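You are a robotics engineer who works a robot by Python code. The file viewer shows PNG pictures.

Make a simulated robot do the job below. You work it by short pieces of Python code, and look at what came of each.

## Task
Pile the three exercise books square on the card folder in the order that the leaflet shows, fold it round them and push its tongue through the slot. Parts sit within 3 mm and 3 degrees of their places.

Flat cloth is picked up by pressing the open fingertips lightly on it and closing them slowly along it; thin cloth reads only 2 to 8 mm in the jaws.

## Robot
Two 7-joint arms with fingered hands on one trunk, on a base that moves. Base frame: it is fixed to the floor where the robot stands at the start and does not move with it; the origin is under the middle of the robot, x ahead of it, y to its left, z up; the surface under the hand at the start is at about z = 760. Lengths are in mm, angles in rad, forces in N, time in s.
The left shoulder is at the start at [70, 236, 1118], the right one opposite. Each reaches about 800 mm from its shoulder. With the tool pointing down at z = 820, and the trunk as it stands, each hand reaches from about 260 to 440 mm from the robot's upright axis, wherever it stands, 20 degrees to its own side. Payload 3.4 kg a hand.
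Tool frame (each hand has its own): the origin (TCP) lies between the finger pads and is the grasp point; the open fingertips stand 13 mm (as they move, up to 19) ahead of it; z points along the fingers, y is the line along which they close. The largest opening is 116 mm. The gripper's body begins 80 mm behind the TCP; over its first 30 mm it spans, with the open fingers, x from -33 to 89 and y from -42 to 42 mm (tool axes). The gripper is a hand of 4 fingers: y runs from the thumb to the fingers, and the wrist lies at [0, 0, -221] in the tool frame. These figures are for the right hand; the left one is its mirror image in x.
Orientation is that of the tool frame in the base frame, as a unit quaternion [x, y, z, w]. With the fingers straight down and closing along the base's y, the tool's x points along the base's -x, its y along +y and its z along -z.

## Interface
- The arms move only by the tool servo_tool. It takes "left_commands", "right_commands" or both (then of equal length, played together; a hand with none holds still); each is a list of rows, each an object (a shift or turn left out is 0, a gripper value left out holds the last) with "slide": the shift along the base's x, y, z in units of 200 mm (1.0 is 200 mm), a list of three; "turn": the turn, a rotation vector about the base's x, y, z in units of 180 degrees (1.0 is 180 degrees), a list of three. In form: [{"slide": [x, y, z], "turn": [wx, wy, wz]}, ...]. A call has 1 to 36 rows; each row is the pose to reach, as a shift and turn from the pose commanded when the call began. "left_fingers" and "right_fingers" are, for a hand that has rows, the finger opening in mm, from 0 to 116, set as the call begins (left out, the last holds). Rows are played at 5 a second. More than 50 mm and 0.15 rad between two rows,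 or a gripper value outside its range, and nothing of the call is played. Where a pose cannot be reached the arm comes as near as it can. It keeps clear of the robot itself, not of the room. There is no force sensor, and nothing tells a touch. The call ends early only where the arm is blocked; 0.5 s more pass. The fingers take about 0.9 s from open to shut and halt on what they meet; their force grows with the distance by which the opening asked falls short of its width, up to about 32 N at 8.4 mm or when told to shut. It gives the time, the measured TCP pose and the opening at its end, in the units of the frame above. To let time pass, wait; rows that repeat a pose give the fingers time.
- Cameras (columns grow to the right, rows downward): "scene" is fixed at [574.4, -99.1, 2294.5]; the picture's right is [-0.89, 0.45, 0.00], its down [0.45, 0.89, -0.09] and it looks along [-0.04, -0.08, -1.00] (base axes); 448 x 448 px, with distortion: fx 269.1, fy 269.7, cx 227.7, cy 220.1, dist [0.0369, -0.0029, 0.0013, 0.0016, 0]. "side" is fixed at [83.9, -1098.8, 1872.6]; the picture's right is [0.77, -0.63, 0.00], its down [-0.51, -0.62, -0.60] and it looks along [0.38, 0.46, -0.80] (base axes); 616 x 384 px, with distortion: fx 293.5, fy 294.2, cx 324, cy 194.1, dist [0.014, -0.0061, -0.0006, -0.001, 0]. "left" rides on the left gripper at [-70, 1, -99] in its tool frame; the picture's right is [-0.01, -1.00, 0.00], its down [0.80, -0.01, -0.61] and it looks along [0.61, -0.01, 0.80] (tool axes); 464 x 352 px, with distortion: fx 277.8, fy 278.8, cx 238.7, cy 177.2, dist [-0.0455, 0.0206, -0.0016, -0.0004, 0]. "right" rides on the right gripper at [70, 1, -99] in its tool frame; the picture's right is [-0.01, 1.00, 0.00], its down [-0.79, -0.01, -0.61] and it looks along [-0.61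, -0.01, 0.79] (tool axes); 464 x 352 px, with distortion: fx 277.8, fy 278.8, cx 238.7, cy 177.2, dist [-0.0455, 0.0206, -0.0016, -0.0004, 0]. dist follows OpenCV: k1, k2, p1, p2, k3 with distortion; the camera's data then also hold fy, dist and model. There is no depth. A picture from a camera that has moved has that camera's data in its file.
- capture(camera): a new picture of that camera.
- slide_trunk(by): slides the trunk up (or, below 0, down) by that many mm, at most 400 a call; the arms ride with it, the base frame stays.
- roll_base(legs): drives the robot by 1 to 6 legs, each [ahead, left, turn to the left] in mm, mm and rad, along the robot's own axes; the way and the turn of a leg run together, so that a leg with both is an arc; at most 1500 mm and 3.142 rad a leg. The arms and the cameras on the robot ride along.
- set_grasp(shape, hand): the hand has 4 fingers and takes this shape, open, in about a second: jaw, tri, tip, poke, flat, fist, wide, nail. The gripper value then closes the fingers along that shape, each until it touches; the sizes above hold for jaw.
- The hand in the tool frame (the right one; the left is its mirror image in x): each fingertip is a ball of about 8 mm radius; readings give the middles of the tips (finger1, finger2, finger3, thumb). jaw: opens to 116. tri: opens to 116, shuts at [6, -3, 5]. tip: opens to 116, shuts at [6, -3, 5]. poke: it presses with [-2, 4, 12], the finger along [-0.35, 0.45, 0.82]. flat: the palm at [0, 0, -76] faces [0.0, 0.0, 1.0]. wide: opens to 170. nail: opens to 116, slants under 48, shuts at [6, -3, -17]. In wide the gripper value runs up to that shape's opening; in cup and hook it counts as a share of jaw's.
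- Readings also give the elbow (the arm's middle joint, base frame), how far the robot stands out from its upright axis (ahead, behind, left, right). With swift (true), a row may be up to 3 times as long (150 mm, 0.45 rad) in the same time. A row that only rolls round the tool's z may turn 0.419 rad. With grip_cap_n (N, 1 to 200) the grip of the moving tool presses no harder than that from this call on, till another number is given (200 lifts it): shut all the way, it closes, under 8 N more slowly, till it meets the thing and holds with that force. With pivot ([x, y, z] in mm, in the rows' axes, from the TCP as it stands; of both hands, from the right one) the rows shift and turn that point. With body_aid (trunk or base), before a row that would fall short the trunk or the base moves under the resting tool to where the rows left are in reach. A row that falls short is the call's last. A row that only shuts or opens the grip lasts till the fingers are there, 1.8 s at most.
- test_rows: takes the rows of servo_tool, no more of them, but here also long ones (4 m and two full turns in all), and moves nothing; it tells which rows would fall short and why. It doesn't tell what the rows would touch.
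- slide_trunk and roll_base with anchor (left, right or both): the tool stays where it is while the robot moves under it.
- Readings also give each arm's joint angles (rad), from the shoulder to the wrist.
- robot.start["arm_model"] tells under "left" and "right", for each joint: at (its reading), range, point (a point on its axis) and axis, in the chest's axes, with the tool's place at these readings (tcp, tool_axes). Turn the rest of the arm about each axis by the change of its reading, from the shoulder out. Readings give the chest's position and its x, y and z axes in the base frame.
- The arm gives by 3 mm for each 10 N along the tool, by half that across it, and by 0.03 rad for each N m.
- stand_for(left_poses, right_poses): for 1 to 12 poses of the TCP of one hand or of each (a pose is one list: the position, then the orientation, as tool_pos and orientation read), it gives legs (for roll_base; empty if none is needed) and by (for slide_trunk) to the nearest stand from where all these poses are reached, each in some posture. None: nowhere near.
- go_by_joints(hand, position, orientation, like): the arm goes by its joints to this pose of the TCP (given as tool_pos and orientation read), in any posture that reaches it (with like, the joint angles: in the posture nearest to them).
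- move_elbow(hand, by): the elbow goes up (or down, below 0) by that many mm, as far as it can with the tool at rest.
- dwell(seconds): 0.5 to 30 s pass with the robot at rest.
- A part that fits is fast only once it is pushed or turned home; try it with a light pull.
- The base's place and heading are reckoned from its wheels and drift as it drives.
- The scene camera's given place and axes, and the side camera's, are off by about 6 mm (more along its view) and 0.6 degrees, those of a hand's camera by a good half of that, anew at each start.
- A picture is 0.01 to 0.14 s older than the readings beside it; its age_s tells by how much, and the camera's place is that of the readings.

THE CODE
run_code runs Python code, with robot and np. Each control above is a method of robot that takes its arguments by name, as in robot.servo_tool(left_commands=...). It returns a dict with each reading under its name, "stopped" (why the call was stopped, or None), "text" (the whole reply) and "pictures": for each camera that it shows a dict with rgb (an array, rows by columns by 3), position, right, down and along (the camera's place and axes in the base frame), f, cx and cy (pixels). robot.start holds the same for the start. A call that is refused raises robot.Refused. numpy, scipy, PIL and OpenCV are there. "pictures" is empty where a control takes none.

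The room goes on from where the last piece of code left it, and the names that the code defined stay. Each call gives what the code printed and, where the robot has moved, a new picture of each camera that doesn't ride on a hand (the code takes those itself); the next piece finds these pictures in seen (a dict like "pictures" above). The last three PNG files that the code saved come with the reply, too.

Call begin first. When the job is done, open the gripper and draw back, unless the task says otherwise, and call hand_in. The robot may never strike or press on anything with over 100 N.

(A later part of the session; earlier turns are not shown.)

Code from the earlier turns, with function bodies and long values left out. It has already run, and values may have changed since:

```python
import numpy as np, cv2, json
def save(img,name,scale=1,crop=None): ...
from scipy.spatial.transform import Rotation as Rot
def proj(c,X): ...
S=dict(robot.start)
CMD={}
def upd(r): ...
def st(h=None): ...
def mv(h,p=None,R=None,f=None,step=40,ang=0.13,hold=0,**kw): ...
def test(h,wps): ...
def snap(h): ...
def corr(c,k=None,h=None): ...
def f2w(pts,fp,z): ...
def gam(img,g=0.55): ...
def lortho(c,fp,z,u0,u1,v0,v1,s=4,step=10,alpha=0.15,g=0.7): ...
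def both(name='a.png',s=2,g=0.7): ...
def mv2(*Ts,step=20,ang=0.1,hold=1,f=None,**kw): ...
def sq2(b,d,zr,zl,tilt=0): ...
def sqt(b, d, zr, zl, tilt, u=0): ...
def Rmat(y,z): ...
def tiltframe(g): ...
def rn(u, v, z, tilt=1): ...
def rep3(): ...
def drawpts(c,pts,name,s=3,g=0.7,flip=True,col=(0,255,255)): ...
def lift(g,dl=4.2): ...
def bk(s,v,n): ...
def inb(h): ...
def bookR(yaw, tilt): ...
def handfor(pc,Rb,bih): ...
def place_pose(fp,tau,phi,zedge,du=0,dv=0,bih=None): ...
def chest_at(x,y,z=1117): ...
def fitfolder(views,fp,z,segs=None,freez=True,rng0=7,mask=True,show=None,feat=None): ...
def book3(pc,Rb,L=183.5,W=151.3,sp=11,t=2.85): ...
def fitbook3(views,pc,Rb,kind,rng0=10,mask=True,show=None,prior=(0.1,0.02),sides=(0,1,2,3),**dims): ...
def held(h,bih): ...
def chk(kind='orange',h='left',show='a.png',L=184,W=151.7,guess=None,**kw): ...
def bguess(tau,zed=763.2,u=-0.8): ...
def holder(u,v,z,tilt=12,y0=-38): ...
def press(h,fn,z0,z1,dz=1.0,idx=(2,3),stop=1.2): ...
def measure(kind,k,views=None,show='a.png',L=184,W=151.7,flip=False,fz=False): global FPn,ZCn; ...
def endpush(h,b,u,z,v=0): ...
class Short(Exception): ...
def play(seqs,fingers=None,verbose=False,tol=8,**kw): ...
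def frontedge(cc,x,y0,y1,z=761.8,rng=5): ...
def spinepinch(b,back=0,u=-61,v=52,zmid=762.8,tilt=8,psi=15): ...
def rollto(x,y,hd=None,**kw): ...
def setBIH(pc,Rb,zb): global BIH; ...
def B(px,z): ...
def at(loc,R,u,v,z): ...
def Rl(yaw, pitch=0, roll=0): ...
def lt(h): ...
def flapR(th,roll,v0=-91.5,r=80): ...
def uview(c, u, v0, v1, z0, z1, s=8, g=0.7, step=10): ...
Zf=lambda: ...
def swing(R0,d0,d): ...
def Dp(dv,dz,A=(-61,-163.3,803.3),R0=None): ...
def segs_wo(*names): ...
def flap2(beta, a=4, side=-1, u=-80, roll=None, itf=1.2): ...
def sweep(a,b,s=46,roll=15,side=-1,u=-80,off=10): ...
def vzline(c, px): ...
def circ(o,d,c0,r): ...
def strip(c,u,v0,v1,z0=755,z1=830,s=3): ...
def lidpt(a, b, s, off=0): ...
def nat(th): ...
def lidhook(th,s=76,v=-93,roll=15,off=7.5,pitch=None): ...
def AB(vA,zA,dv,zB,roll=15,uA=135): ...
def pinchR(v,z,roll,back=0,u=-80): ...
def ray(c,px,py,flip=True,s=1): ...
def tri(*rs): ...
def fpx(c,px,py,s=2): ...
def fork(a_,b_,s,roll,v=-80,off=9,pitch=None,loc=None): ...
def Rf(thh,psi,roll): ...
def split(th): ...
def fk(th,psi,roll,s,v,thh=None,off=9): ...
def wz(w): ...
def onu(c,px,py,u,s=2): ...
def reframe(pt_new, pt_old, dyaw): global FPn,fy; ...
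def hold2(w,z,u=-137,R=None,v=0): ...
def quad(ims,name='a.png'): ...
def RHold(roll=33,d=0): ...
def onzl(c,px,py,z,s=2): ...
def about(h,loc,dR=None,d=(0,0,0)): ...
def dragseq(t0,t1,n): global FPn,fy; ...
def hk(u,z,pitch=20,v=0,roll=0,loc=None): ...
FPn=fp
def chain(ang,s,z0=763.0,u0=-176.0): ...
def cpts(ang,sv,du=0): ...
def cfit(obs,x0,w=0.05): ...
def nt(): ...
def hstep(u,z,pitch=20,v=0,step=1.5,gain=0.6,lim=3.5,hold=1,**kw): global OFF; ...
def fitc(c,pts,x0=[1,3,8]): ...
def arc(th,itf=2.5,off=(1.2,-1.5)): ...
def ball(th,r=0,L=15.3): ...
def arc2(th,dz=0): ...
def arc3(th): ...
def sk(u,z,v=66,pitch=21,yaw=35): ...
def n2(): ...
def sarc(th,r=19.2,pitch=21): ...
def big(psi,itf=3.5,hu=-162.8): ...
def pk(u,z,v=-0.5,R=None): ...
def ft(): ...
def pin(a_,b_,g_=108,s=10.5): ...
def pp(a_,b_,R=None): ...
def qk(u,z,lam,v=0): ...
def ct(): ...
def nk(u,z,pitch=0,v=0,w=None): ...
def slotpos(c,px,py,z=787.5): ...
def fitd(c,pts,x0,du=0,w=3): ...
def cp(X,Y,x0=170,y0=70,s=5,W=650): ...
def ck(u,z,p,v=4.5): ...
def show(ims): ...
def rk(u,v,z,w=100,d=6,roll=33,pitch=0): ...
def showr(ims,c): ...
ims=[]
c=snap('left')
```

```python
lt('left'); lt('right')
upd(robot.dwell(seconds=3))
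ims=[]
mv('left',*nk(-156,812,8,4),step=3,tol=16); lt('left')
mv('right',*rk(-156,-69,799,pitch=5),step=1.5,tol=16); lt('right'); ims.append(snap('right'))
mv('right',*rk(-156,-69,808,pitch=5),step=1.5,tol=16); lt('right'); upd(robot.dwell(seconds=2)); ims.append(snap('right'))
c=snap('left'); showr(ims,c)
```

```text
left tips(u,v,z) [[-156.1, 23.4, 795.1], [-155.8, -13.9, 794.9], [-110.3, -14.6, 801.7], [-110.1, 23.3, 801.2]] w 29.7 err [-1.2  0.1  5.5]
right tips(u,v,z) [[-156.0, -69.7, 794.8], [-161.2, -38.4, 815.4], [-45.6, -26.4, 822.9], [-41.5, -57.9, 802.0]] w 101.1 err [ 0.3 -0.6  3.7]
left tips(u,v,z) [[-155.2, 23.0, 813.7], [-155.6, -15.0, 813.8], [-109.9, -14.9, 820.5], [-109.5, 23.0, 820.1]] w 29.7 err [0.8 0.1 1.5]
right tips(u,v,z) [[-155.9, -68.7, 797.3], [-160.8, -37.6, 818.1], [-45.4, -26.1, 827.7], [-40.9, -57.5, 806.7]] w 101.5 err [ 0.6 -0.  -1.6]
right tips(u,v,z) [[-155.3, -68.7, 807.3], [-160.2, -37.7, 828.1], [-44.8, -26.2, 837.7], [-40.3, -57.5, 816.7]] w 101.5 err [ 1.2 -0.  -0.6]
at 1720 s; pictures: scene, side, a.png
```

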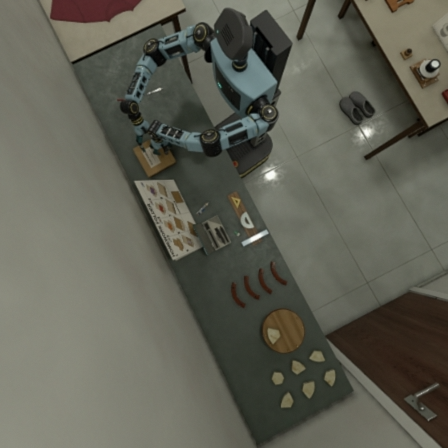

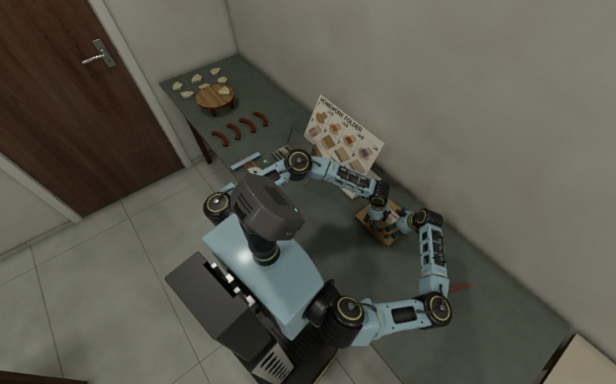

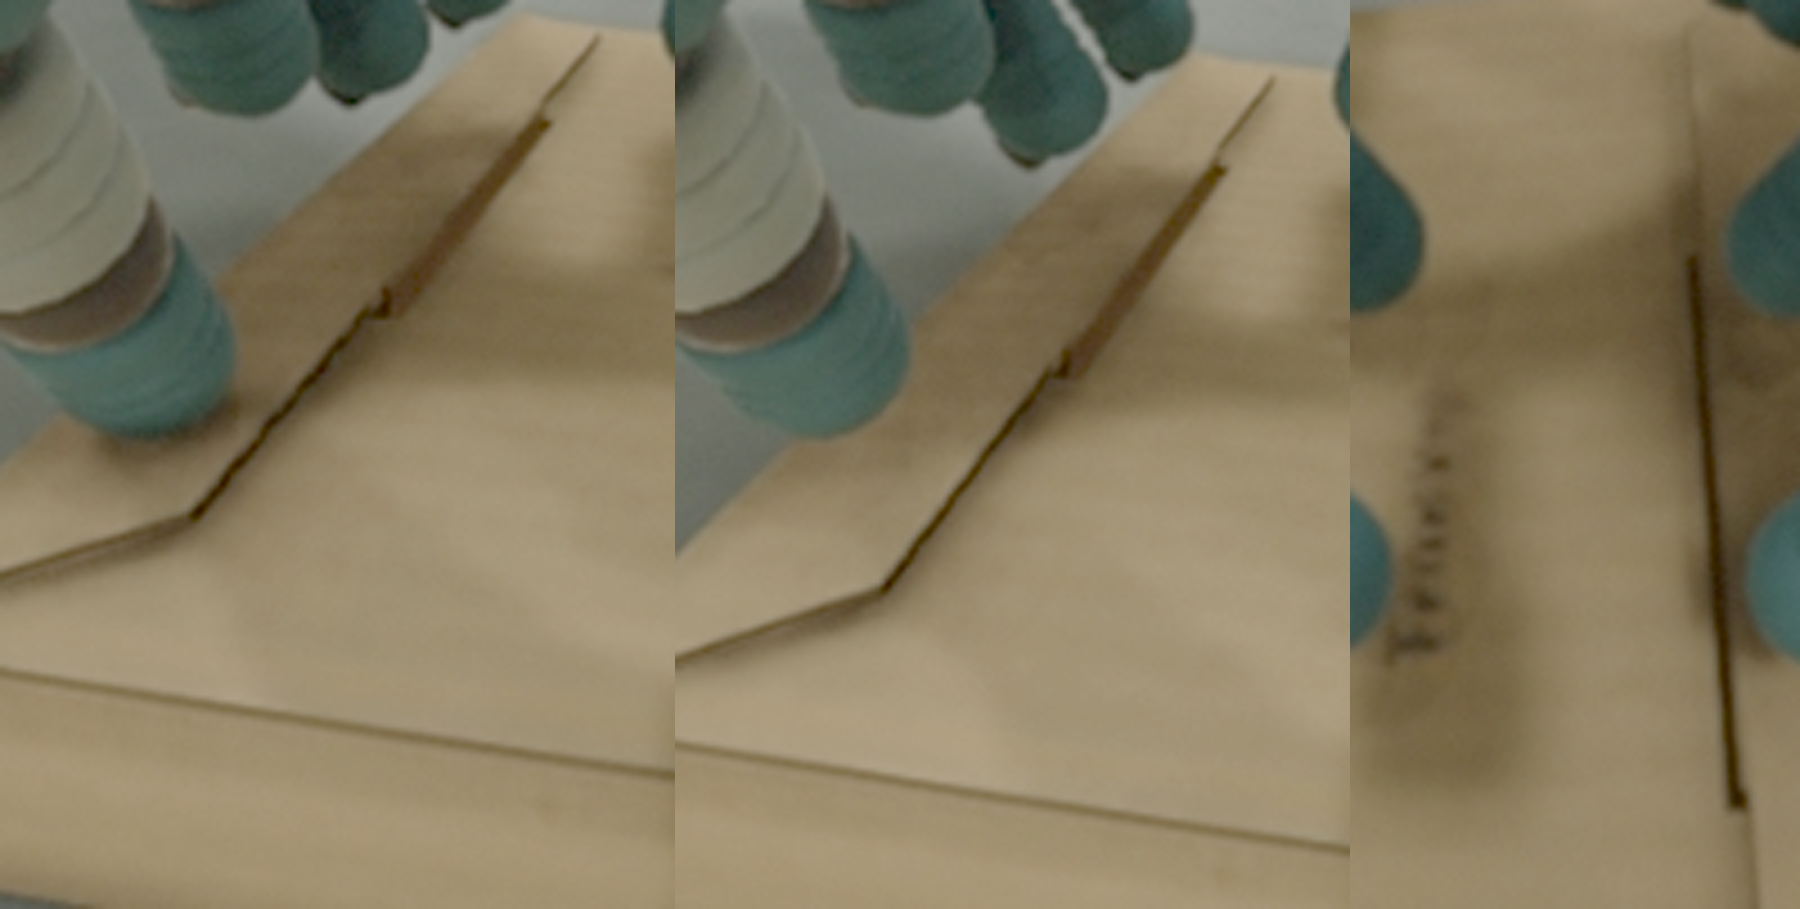

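```python
WO=90
mv2({'left':nk(-215,880,10,20),'right':rk(-160,-110,860,pitch=5)},step=15,tol=16,f={'left':90})
a,b=both('a.png')
save(np.hstack([lortho(corr(a),FPn,789,-200,20,-115,115,3.5),lortho(corr(b),FPn,788,-200,20,-115,115,3.5)]),'b.png',1)
```

```text
at 1722 s; pictures: scene, side, a.png, b.png
```

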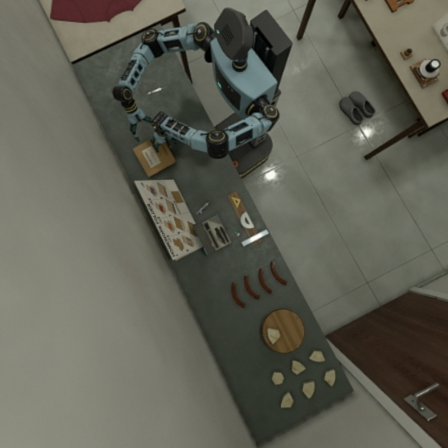

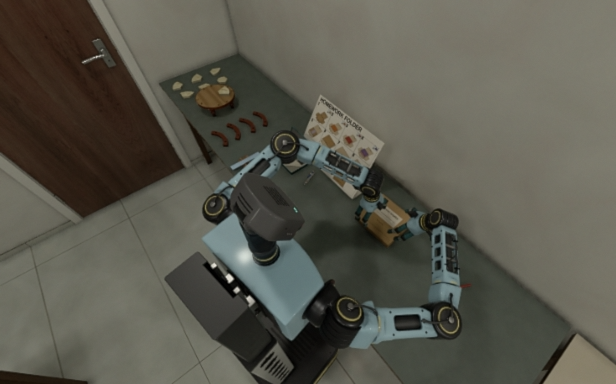

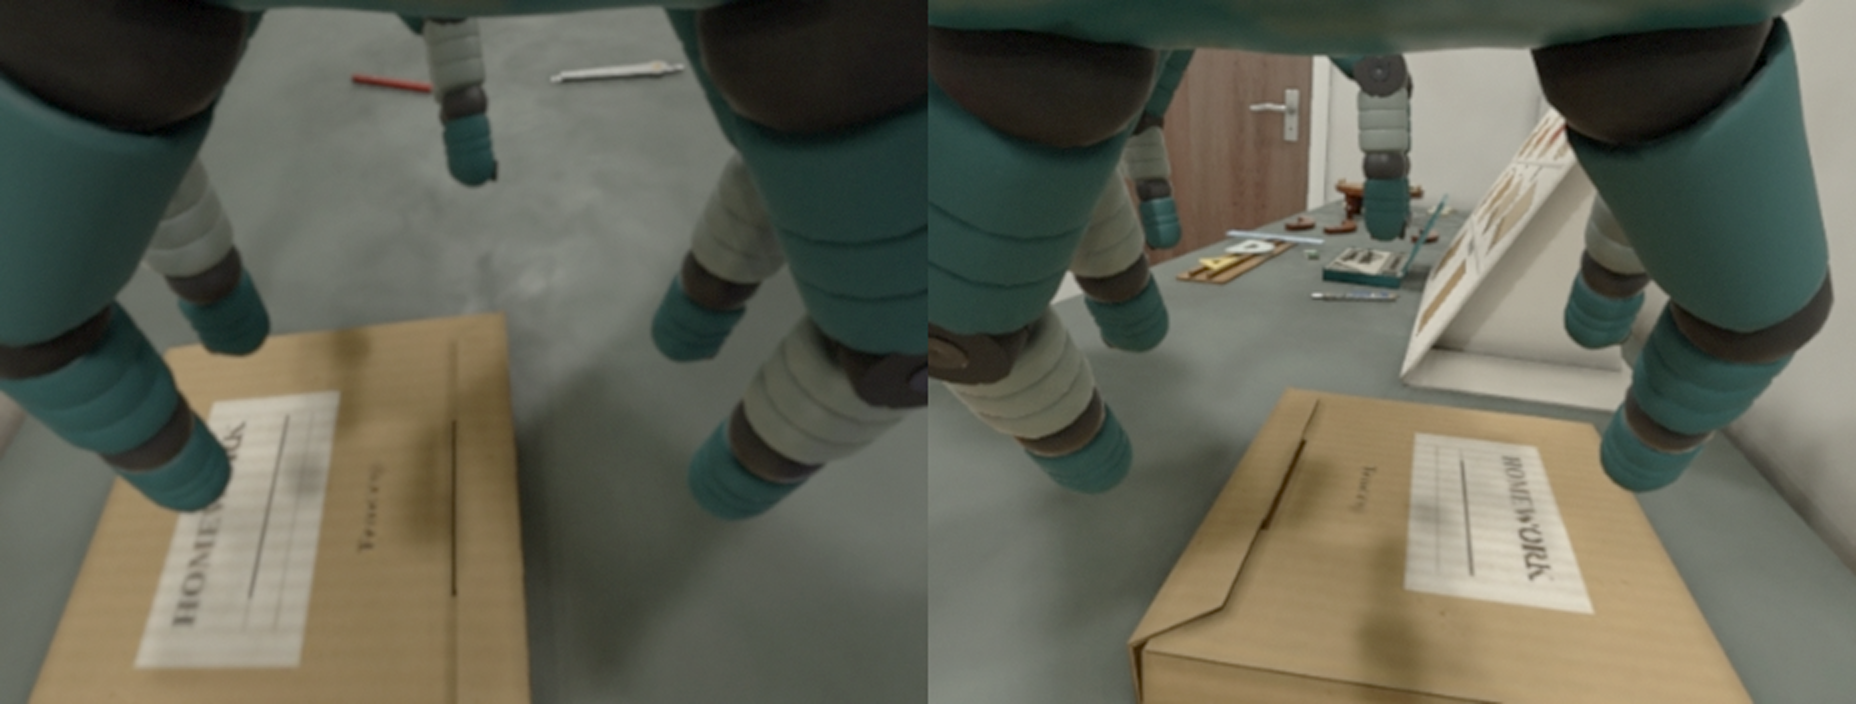

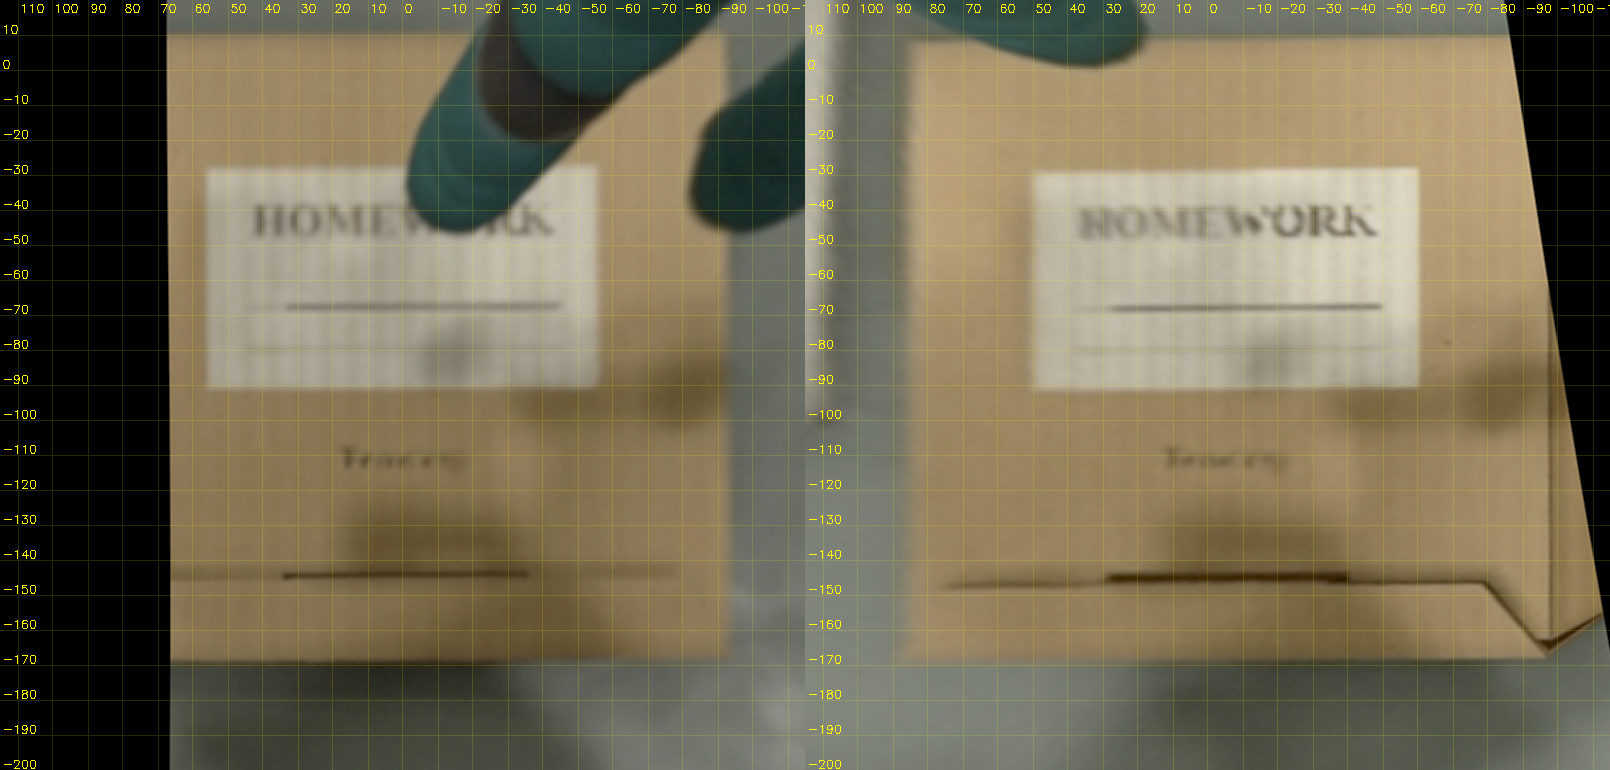

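```python
reframe((1,0),(10,0),0.2)
print('centre',f2w([(-88,0)],FPn,0))
def fk(u,v,z,w=116,d=0,roll=20,pitch=-8): return at([19,-(w/2+8),5],Rot.from_euler('z',d,degrees=True)*Rl(90,pitch,roll),u,v,z)
for args in [dict(roll=33,pitch=-7),dict(roll=20,pitch=-8),dict(roll=12,pitch=-9)]:
    print(args); test('right',[fk(14,-15,815,**args),fk(14,-15,779,**args)])
print(S['stands out']); print(robot.stand_for(right_poses=[list(p)+list(R.as_quat()) for p,R in [fk(14,-19,778,roll=12,pitch=-10),fk(-80,-40,778,roll=12,pitch=-10)]])['text'])
```

```text
FPn [ 823.47 -710.83] 4.375554702371711
centre [[ 735.73 -717.54    0.  ]]
{'roll': 33, 'pitch': -7}
every row is in reach
right fingertips at the last pose, as now bent (base frame): [[716.0, -734.0, 793.0], [716.0, -702.0, 813.0], [831.0, -694.0, 799.0], [831.0, -726.0, 779.0]]
{'roll': 20, 'pitch': -8}
right hand would fall short: row 1, 2 (row 1: the arm is stretched; short by 4.0 mm and 0.017 rad; the last pose is in reach with the trunk moved by -100.0 mm; with body_aid the robot looks for a place from which the rows are in reach)
right fingertips at the last pose, as now bent (base frame): [[717.0, -734.0, 795.0], [716.0, -699.0, 808.0], [830.0, -690.0, 792.0], [831.0, -726.0, 779.0]]
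{'roll': 12, 'pitch': -9}
right hand would fall short: row 1, 2 (row 1: the arm is stretched; short by 14.0 mm and 0.052 rad; no clear posture reaches the last pose from here; it does with the base 100.0 mm ahead and 0.0 to the left; it does with the tool turned by [0.384, -0.332, -0.14] rad about the base axes; with body_aid the robot looks for a place from which the rows are in reach)
right fingertips at the last pose, as now bent (base frame): [[717.0, -734.0, 797.0], [715.0, -697.0, 805.0], [829.0, -688.0, 787.0], [831.0, -726.0, 779.0]]
[618.0, 263.0, 300.0, 493.0]
legs: [[150.0, 0.0, 0.0]]
by: 0.0
at 1722 s; pictures: scene, side
```

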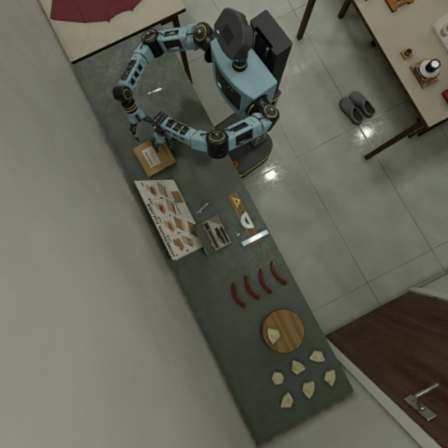

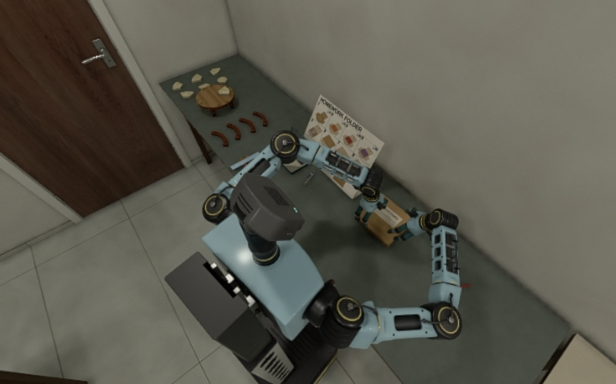

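```python
A=dict(roll=33,pitch=-10)
test('right',[fk(14,15,820,**A),fk(14,15,780,**A),fk(-90,-4,780,**A)])
test('left',[nk(-280,900,10,130)])
```

```text
right hand would fall short: row 1, 2 (row 1: the arm is stretched; short by 7.0 mm and 0.017 rad; another posture of the arm reaches the last pose; with body_aid the robot looks for a place from which the rows are in reach)
right fingertips at the last pose, as now bent (base frame): [[613.0, -731.0, 800.0], [614.0, -699.0, 821.0], [728.0, -690.0, 800.0], [727.0, -722.0, 780.0]]
every row is in reach
left fingertips at the last pose, as now bent (base frame): [[532.0, -583.0, 901.0], [535.0, -621.0, 901.0], [639.0, -613.0, 921.0], [636.0, -576.0, 920.0]]
at 1722 s; pictures: scene, side
```

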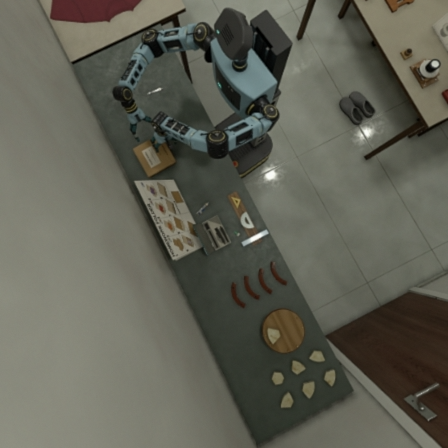

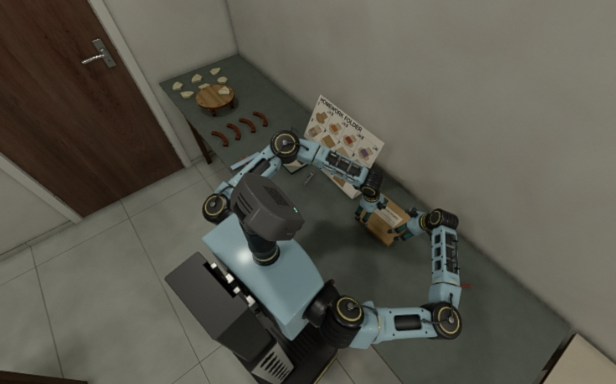

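```python
A=dict(roll=35,pitch=-10,d=-15)
r=test('right',[fk(14,10,822,**A),fk(14,10,780,**A),fk(-90,-8,780,**A)])
mv('left',*nk(-280,900,10,130),step=25,tol=16)
if 'every row' in r['text']:
    mv('right',*fk(-10,-20,850,**A),f=116,step=20,ang=0.1,tol=16)
    mv('right',*fk(14,10,815,**A),step=12,tol=16); lt('right')
a,b=both('a.png')
```

```text
every row is in reach
right fingertips at the last pose, as now bent (base frame): [[615.0, -703.0, 800.0], [624.0, -674.0, 822.0], [736.0, -695.0, 802.0], [727.0, -724.0, 780.0]]
right tips(u,v,z) [[-111.2, 43.4, 836.1], [-99.2, 73.2, 858.4], [26.2, 39.2, 835.6], [14.5, 9.4, 813.5]] w 116.0 err [ 0.5  0.1 -1.3]
at 1728 s; pictures: scene, side, a.png
```

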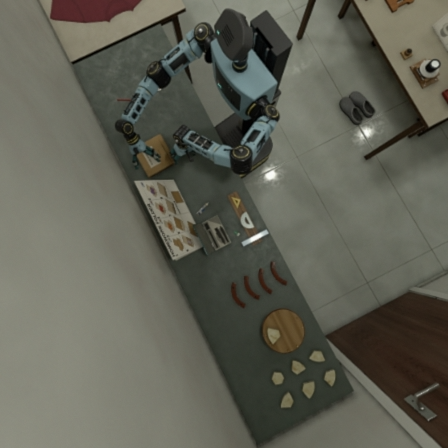

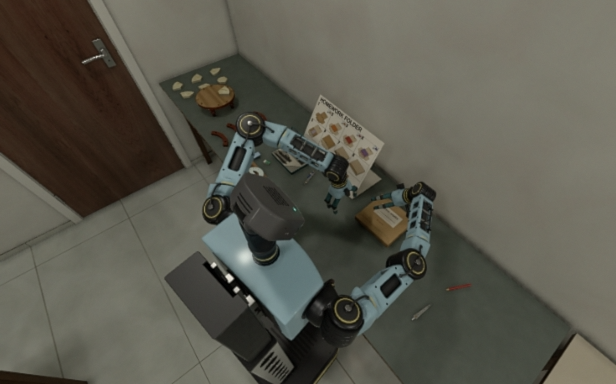

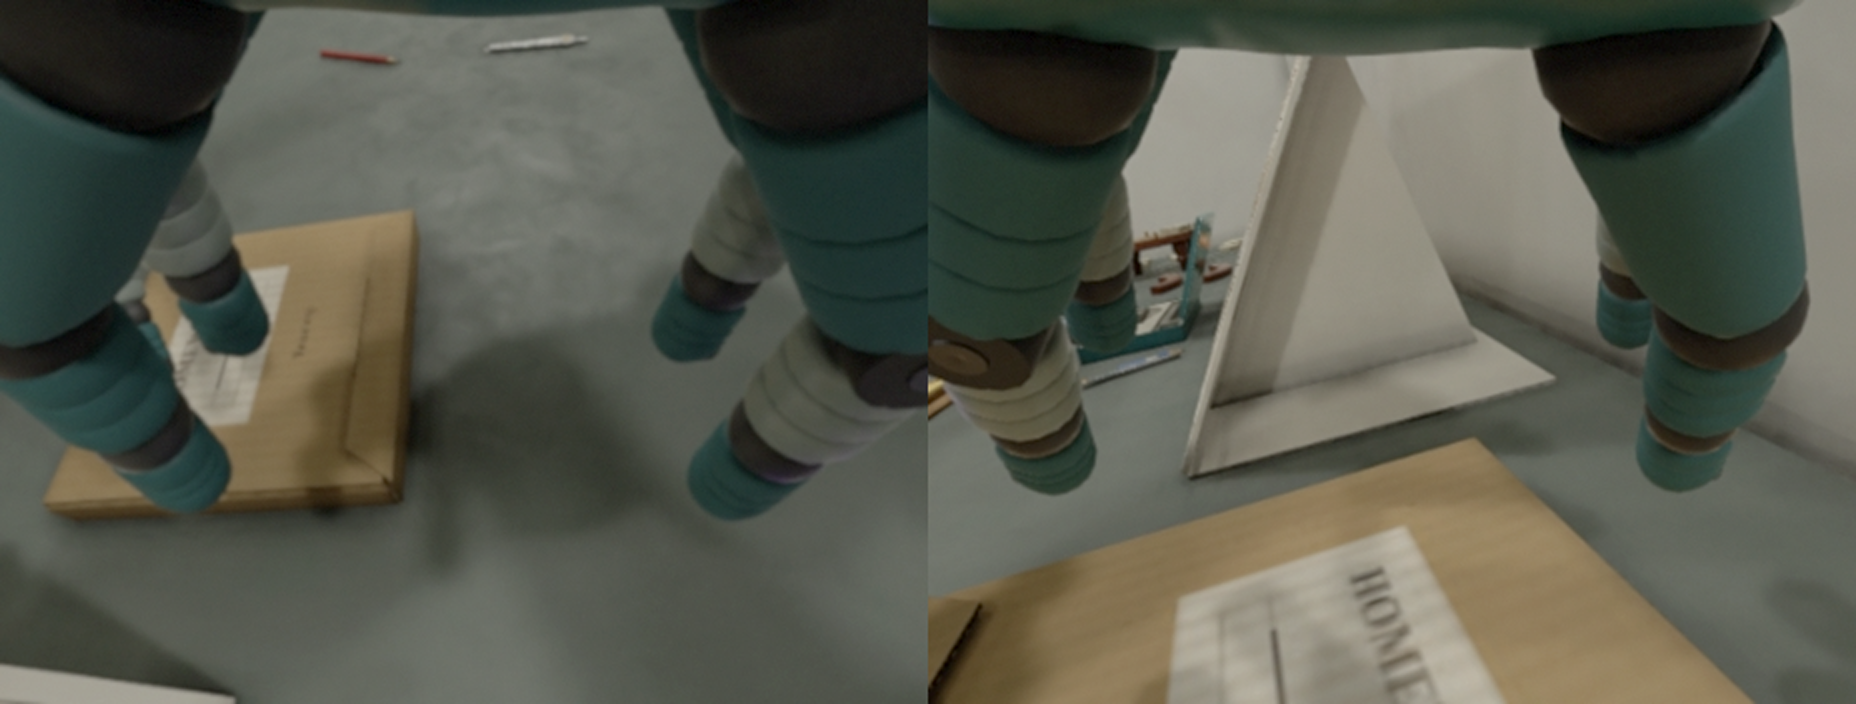

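```python
mv('right',*fk(16,11,779.5,**A),step=6,tol=16); lt('right')
mv('right',*fk(8,11,779.5,**A),step=2,tol=16); lt('right')
mv('right',*fk(-36,3.5,779.5,**A),step=3,tol=16); lt('right')
a,b=both('a.png')
save(lortho(corr(a),FPn,789,-260,20,-140,130,3),'b.png',1)
```

```text
right tips(u,v,z) [[-109.0, 45.3, 801.4], [-97.0, 75.2, 823.7], [28.5, 41.1, 800.6], [16.7, 11.4, 778.7]] w 116.0 err [ 0.7  1.1 -0.6]
right tips(u,v,z) [[-116.8, 43.9, 800.3], [-104.9, 73.7, 822.6], [20.7, 39.9, 800.0], [10.5, 9.7, 778.7]] w 116.0 err [ 1.  -0.2 -1.5]
right tips(u,v,z) [[-160.7, 35.9, 799.5], [-148.9, 65.7, 821.8], [-23.3, 31.8, 799.4], [-34.4, 2.8, 777.5]] w 114.7 err [ 1.1 -0.8 -2.2]
at 1735 s; pictures: scene, side, a.png, b.png
```

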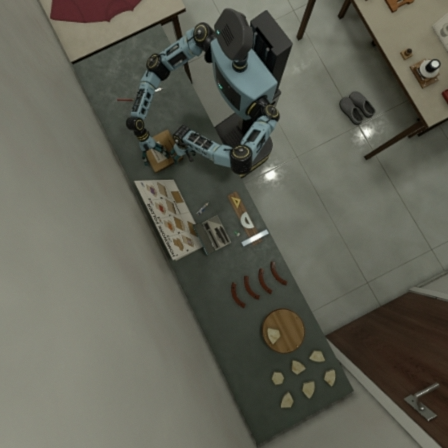

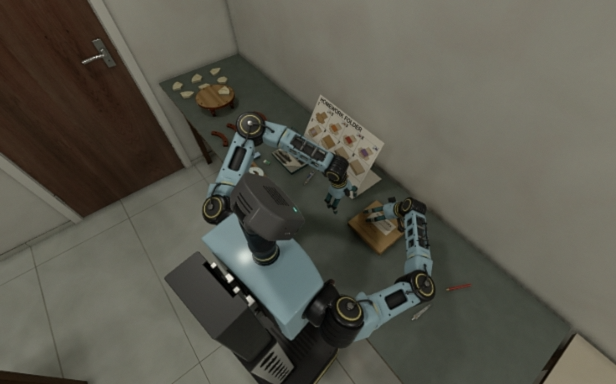

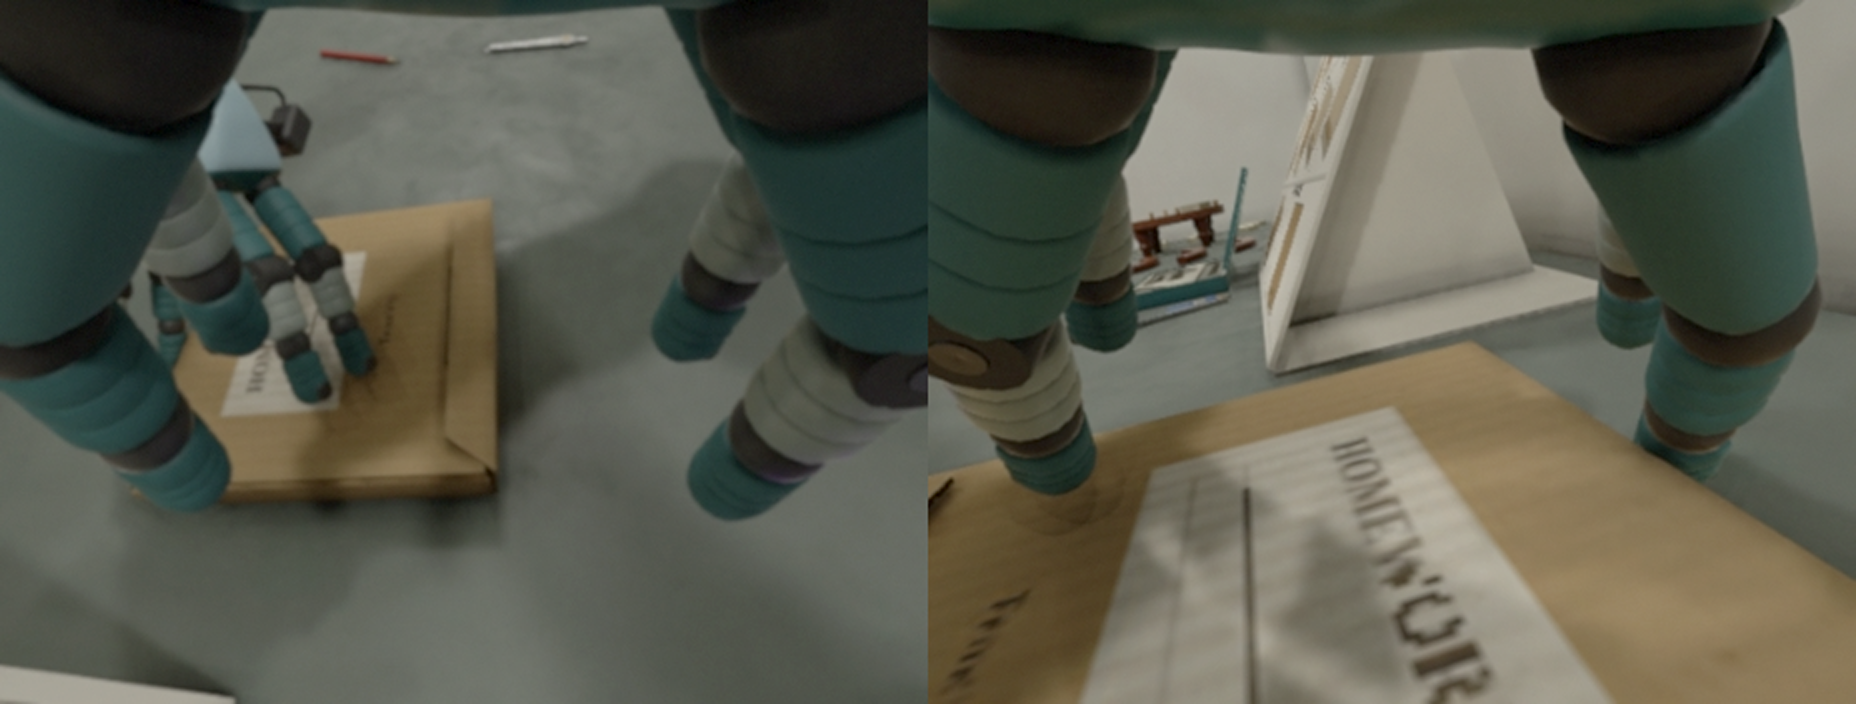

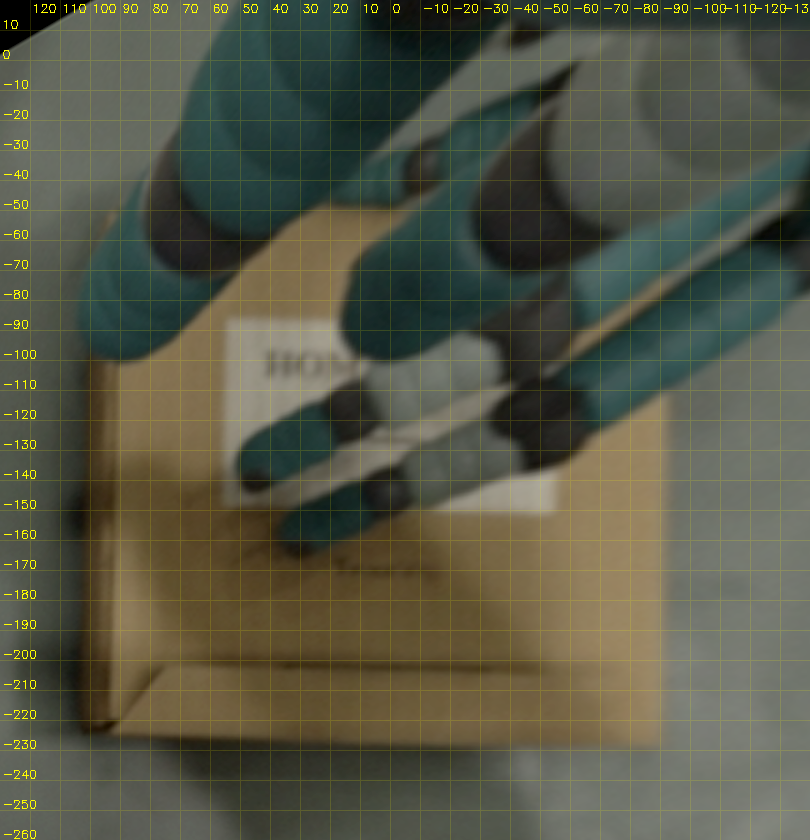

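```python
mv('right',*fk(-86,-8,780,**A),step=3,tol=16); lt('right')
mv('right',*fk(-78,-8,782,**A),step=3,tol=16)
mv('right',*fk(-76,-12,830,**A),step=8,tol=16); lt('right')
mv('right',*fk(-110,-150,900,**A),step=20,tol=16); lt('right')
mv('left',*nk(-250,930,0,20),step=25,tol=16)
a,b=both('a.png')
save(lortho(corr(a),FPn,789,-310,-60,-140,130,3),'b.png',1)
```

```text
right tips(u,v,z) [[-210.4, 24.7, 802.5], [-198.5, 54.5, 824.9], [-73.0, 20.9, 801.7], [-83.1, -8.1, 780.3]] w 115.9 err [ 1.4 -0.3 -0. ]
right tips(u,v,z) [[-201.8, 18.5, 851.9], [-189.8, 48.3, 874.1], [-64.3, 14.4, 850.9], [-76.6, -15.2, 829.9]] w 115.5 err [ 0.2 -2.8 -0.7]
right tips(u,v,z) [[-235.4, -116.8, 922.4], [-223.4, -87.1, 944.7], [-98.0, -121.1, 921.9], [-110.2, -150.6, 900.7]] w 115.5 err [ 0.3 -0.2 -0. ]
at 1746 s; pictures: scene, side, a.png, b.png
```

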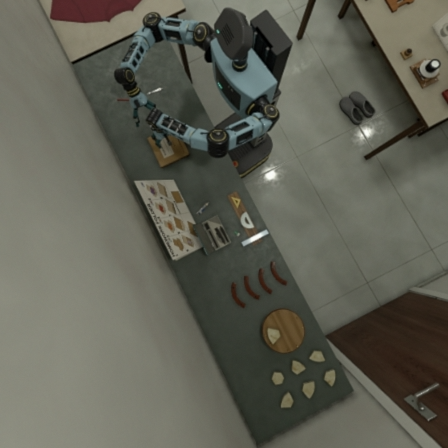

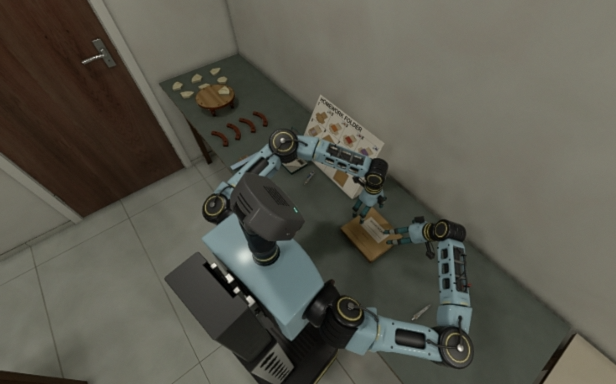

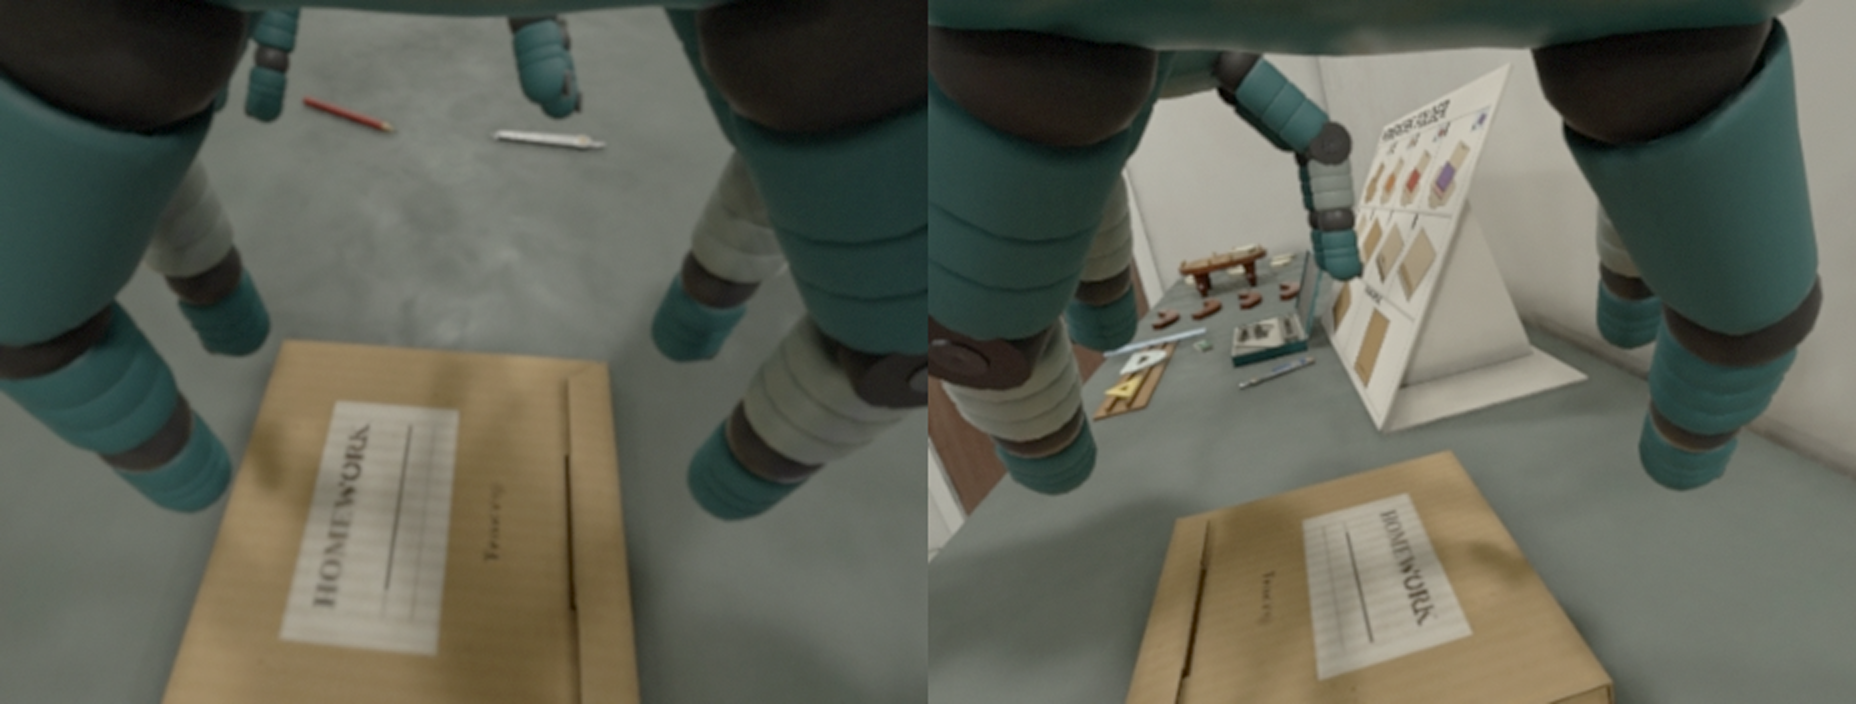

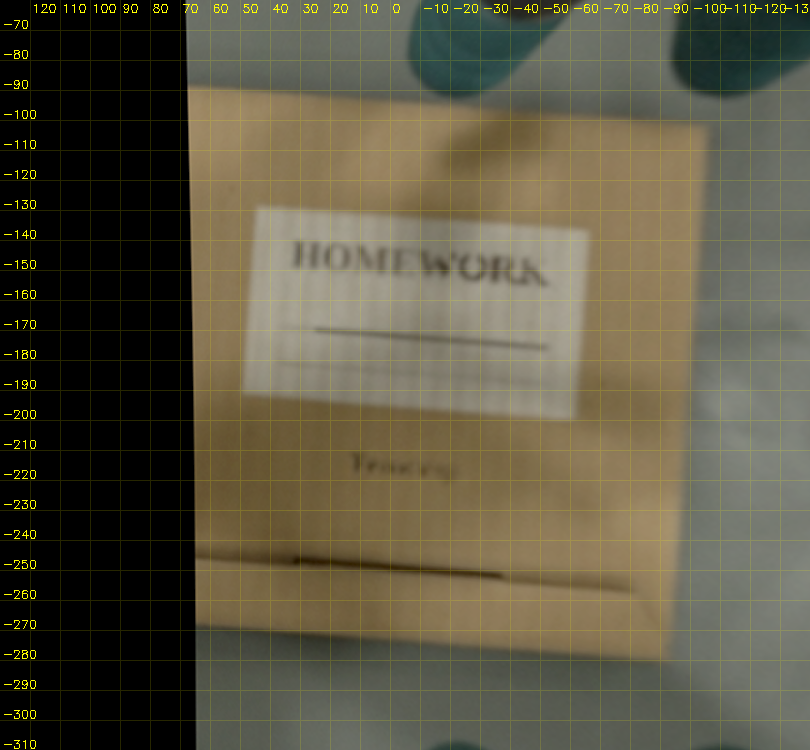

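```python
reframe((-155.5,0),(-249.2,-2.5),-4.3)
print('centre',f2w([(-88,0)],FPn,0))
mv('left',*nk(-260,930,10,170),step=25,tol=16)
T=at([0,0,5],Rot.from_euler('z',0,degrees=True)*Rl(90,0,40),-165,-115,822)
r=test('right',[T])
if 'every row' in r['text']:
    mv('right',T[0]+[0,0,50],T[1],step=20,ang=0.1,tol=16); mv('right',*T,step=10,tol=16)
lt('right')
b=snap('right'); save(gam(b['rgb'][::-1,::-1],0.6),'a.png',3.5)
```

```text
FPn [ 730.69 -732.13] 0.07555470237171187
centre [[ 642.69 -732.24    0.  ]]
every row is in reach
right fingertips at the last pose, as now bent (base frame): [[500.0, -862.0, 809.0], [500.0, -833.0, 833.0], [632.0, -833.0, 833.0], [632.0, -863.0, 809.0]]
right tips(u,v,z) [[-230.7, -129.7, 807.6], [-230.7, -99.8, 832.9], [-98.7, -100.7, 833.0], [-99.2, -130.5, 808.9]] w 115.5 err [ 0.4 -0.  -1.6]
at 1753 s; pictures: scene, side, a.png
```

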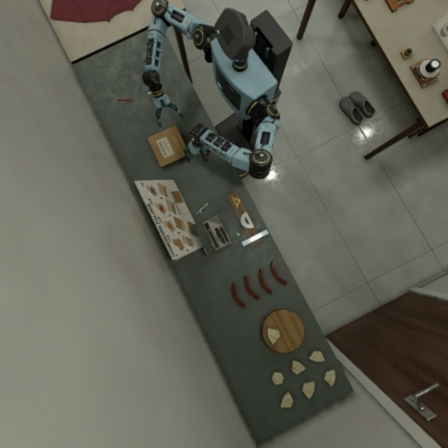

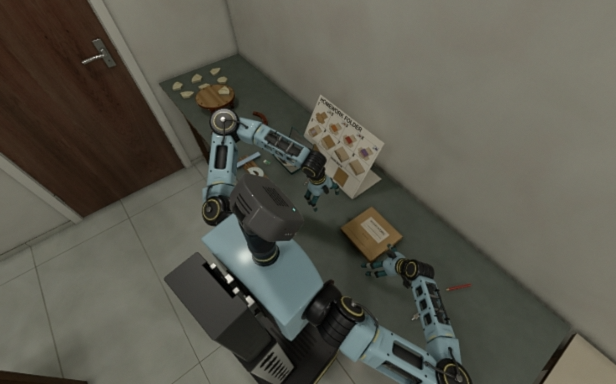

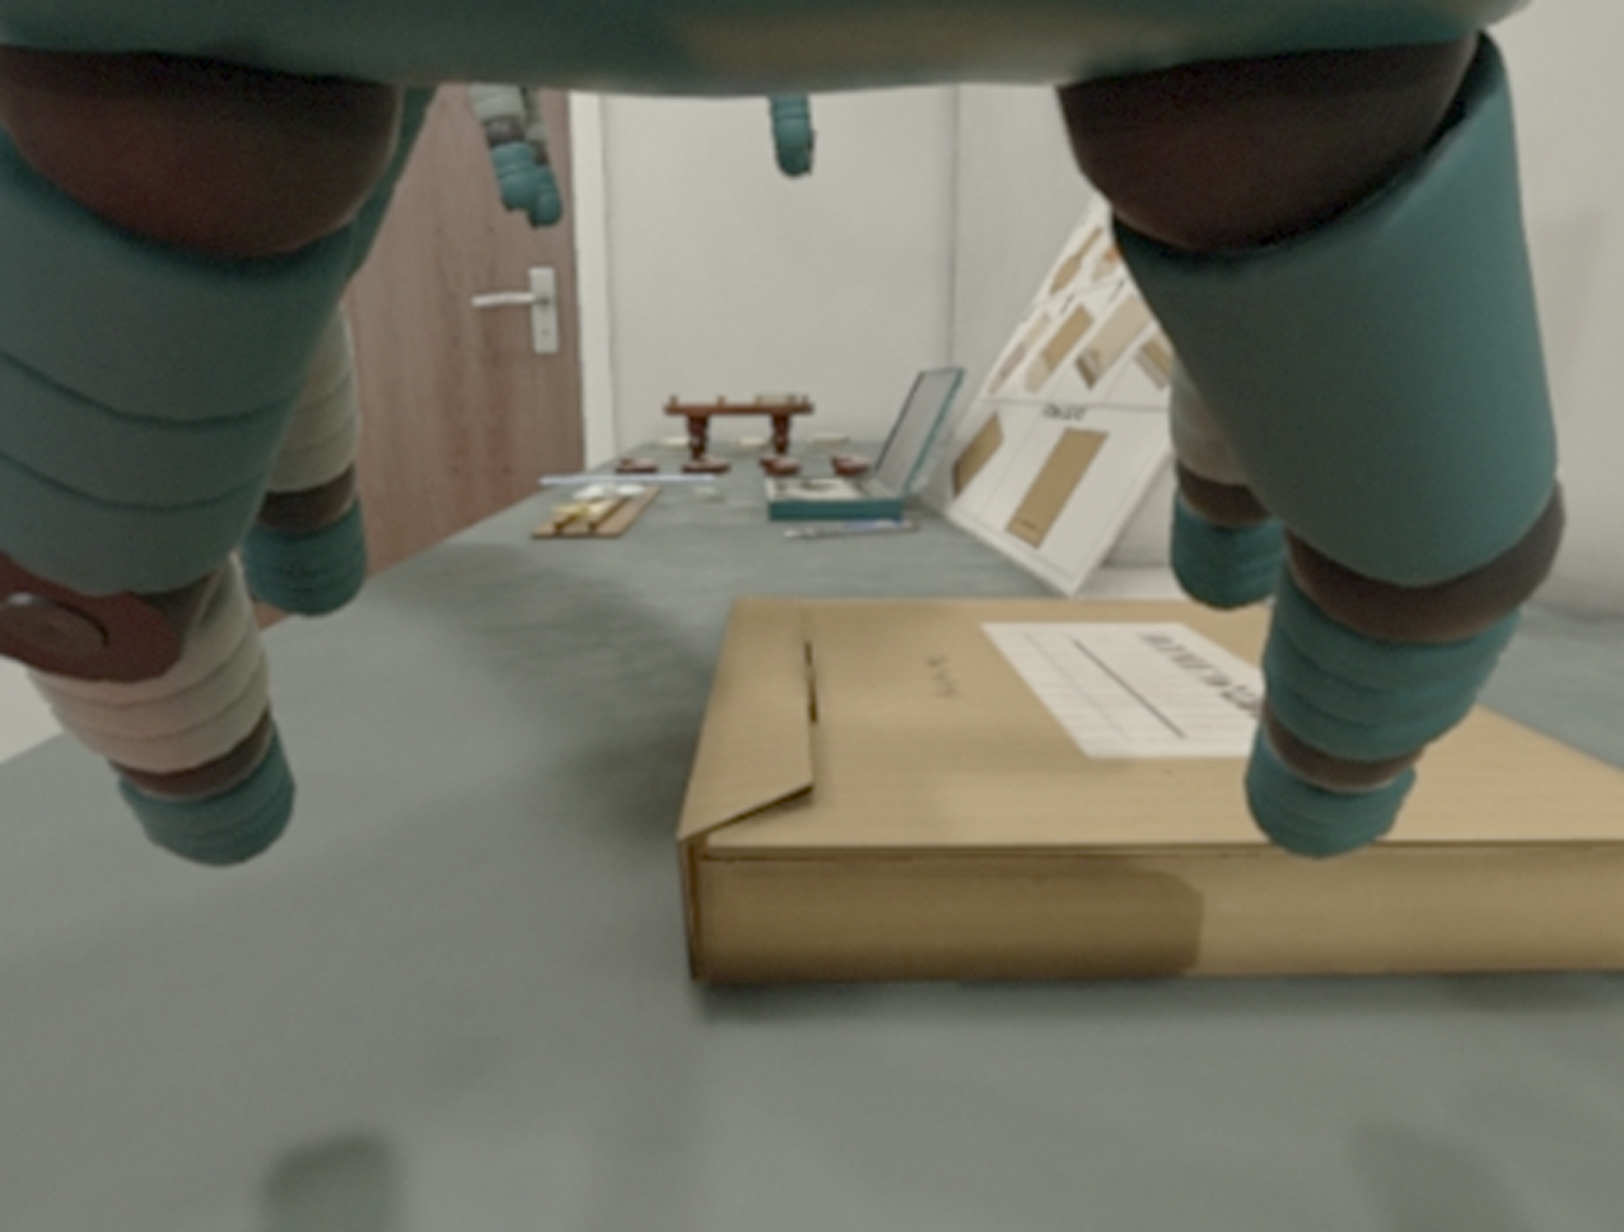

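```python
def vview(c,v,u0,u1,z0,z1,s=14):
    us=np.arange(u0,u1,1/s); zs=np.arange(z1,z0,-1/s)
    Zz,Uu=np.meshgrid(zs,us,indexing='ij')
    pts=f2w(np.c_[Uu.ravel(),np.full(Uu.size,v)],FPn,0); pts[:,2]=Zz.ravel()
    cc=corr(c); uv=proj(cc,pts).reshape(Zz.shape+(2,)).astype(np.float32)
    return gam(cv2.remap(cc['rgb'],uv[...,0],uv[...,1],cv2.INTER_CUBIC),0.6)
save(vview(b,-94.5,-190,-110,755,805),'a.png',1)
p,R=CMD['right']
mv('right',p+[0,0,110],R,step=25,tol=16)
T=at([0,0,5],Rl(90,15,25),-250,-260,960); r=test('right',[T])
if 'every row' in r['text']: mv('right',*T,step=30,ang=0.1,tol=16)
T=nk(-340,960,15,200); r=test('left',[T])
if 'every row' in r['text']: mv('left',*T,f=116,step=30,tol=16)
upd(robot.dwell(seconds=8))
s1=robot.capture(camera='scene')['pictures']['scene']['rgb']; s0=robot.start['pictures']['scene']['rgb']
d1=robot.capture(camera='side')['pictures']['side']['rgb']; d0=robot.start['pictures']['side']['rgb']
save(np.hstack([s0[60:448,90:370],s1[60:448,90:370]]),'b.png',3)
save(np.vstack([d0[40:340,140:520],d1[40:340,140:520]]),'c.png',2.5); st()
```

```text
right hand would fall short: row 1 (row 1: joint 4 at its end (1 is at the shoulder); short by 63.0 mm and 0.14 rad; the last pose is in reach with the trunk moved by -100.0 mm; with body_aid the robot looks for a place from which the rows are in reach)
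right fingertips at the last pose, as now bent (base frame): [[420.0, -1010.0, 934.0], [415.0, -976.0, 950.0], [543.0, -975.0, 984.0], [547.0, -1010.0, 969.0]]
left hand would fall short: row 1 (row 1: joint 4 at its end (1 is at the shoulder); short by 10.0 mm and 0.017 rad; the last pose is in reach with the trunk moved by -50.0 mm; with body_aid the robot looks for a place from which the rows are in reach)
left fingertips at the last pose, as now bent (base frame): [[390.0, -513.0, 961.0], [390.0, -551.0, 961.0], [492.0, -551.0, 990.0], [492.0, -514.0, 989.0]]
left [ 519.9 -560.9  945.5] x [ 0. -1.  0.] y [-0.99 -0.   -0.17] z [ 0.17 -0.   -0.99] w 90.2 q [ 2.19  0.77 -2.04  2.19  1.76 -1.24 -2.01] el [ 318.6 -310.5 1228.8]
right [ 565.9 -849.7  934.3] x [-0.   -0.77 -0.64] y [-1.  0.  0.] z [ 0.    0.64 -0.77] w 115.5 q [ 0.89  1.41 -0.89  2.24  1.91 -1.06 -2.26] el [  369.  -1228.2  1089.5]
t 1762.1 base [142.4, -758.6, 0.19] chest [148.6, -759.0, 1117.2] out [475.0, 263.0, 478.0, 572.0]
at 1762 s; pictures: scene, side, a.png, b.png, c.png
```

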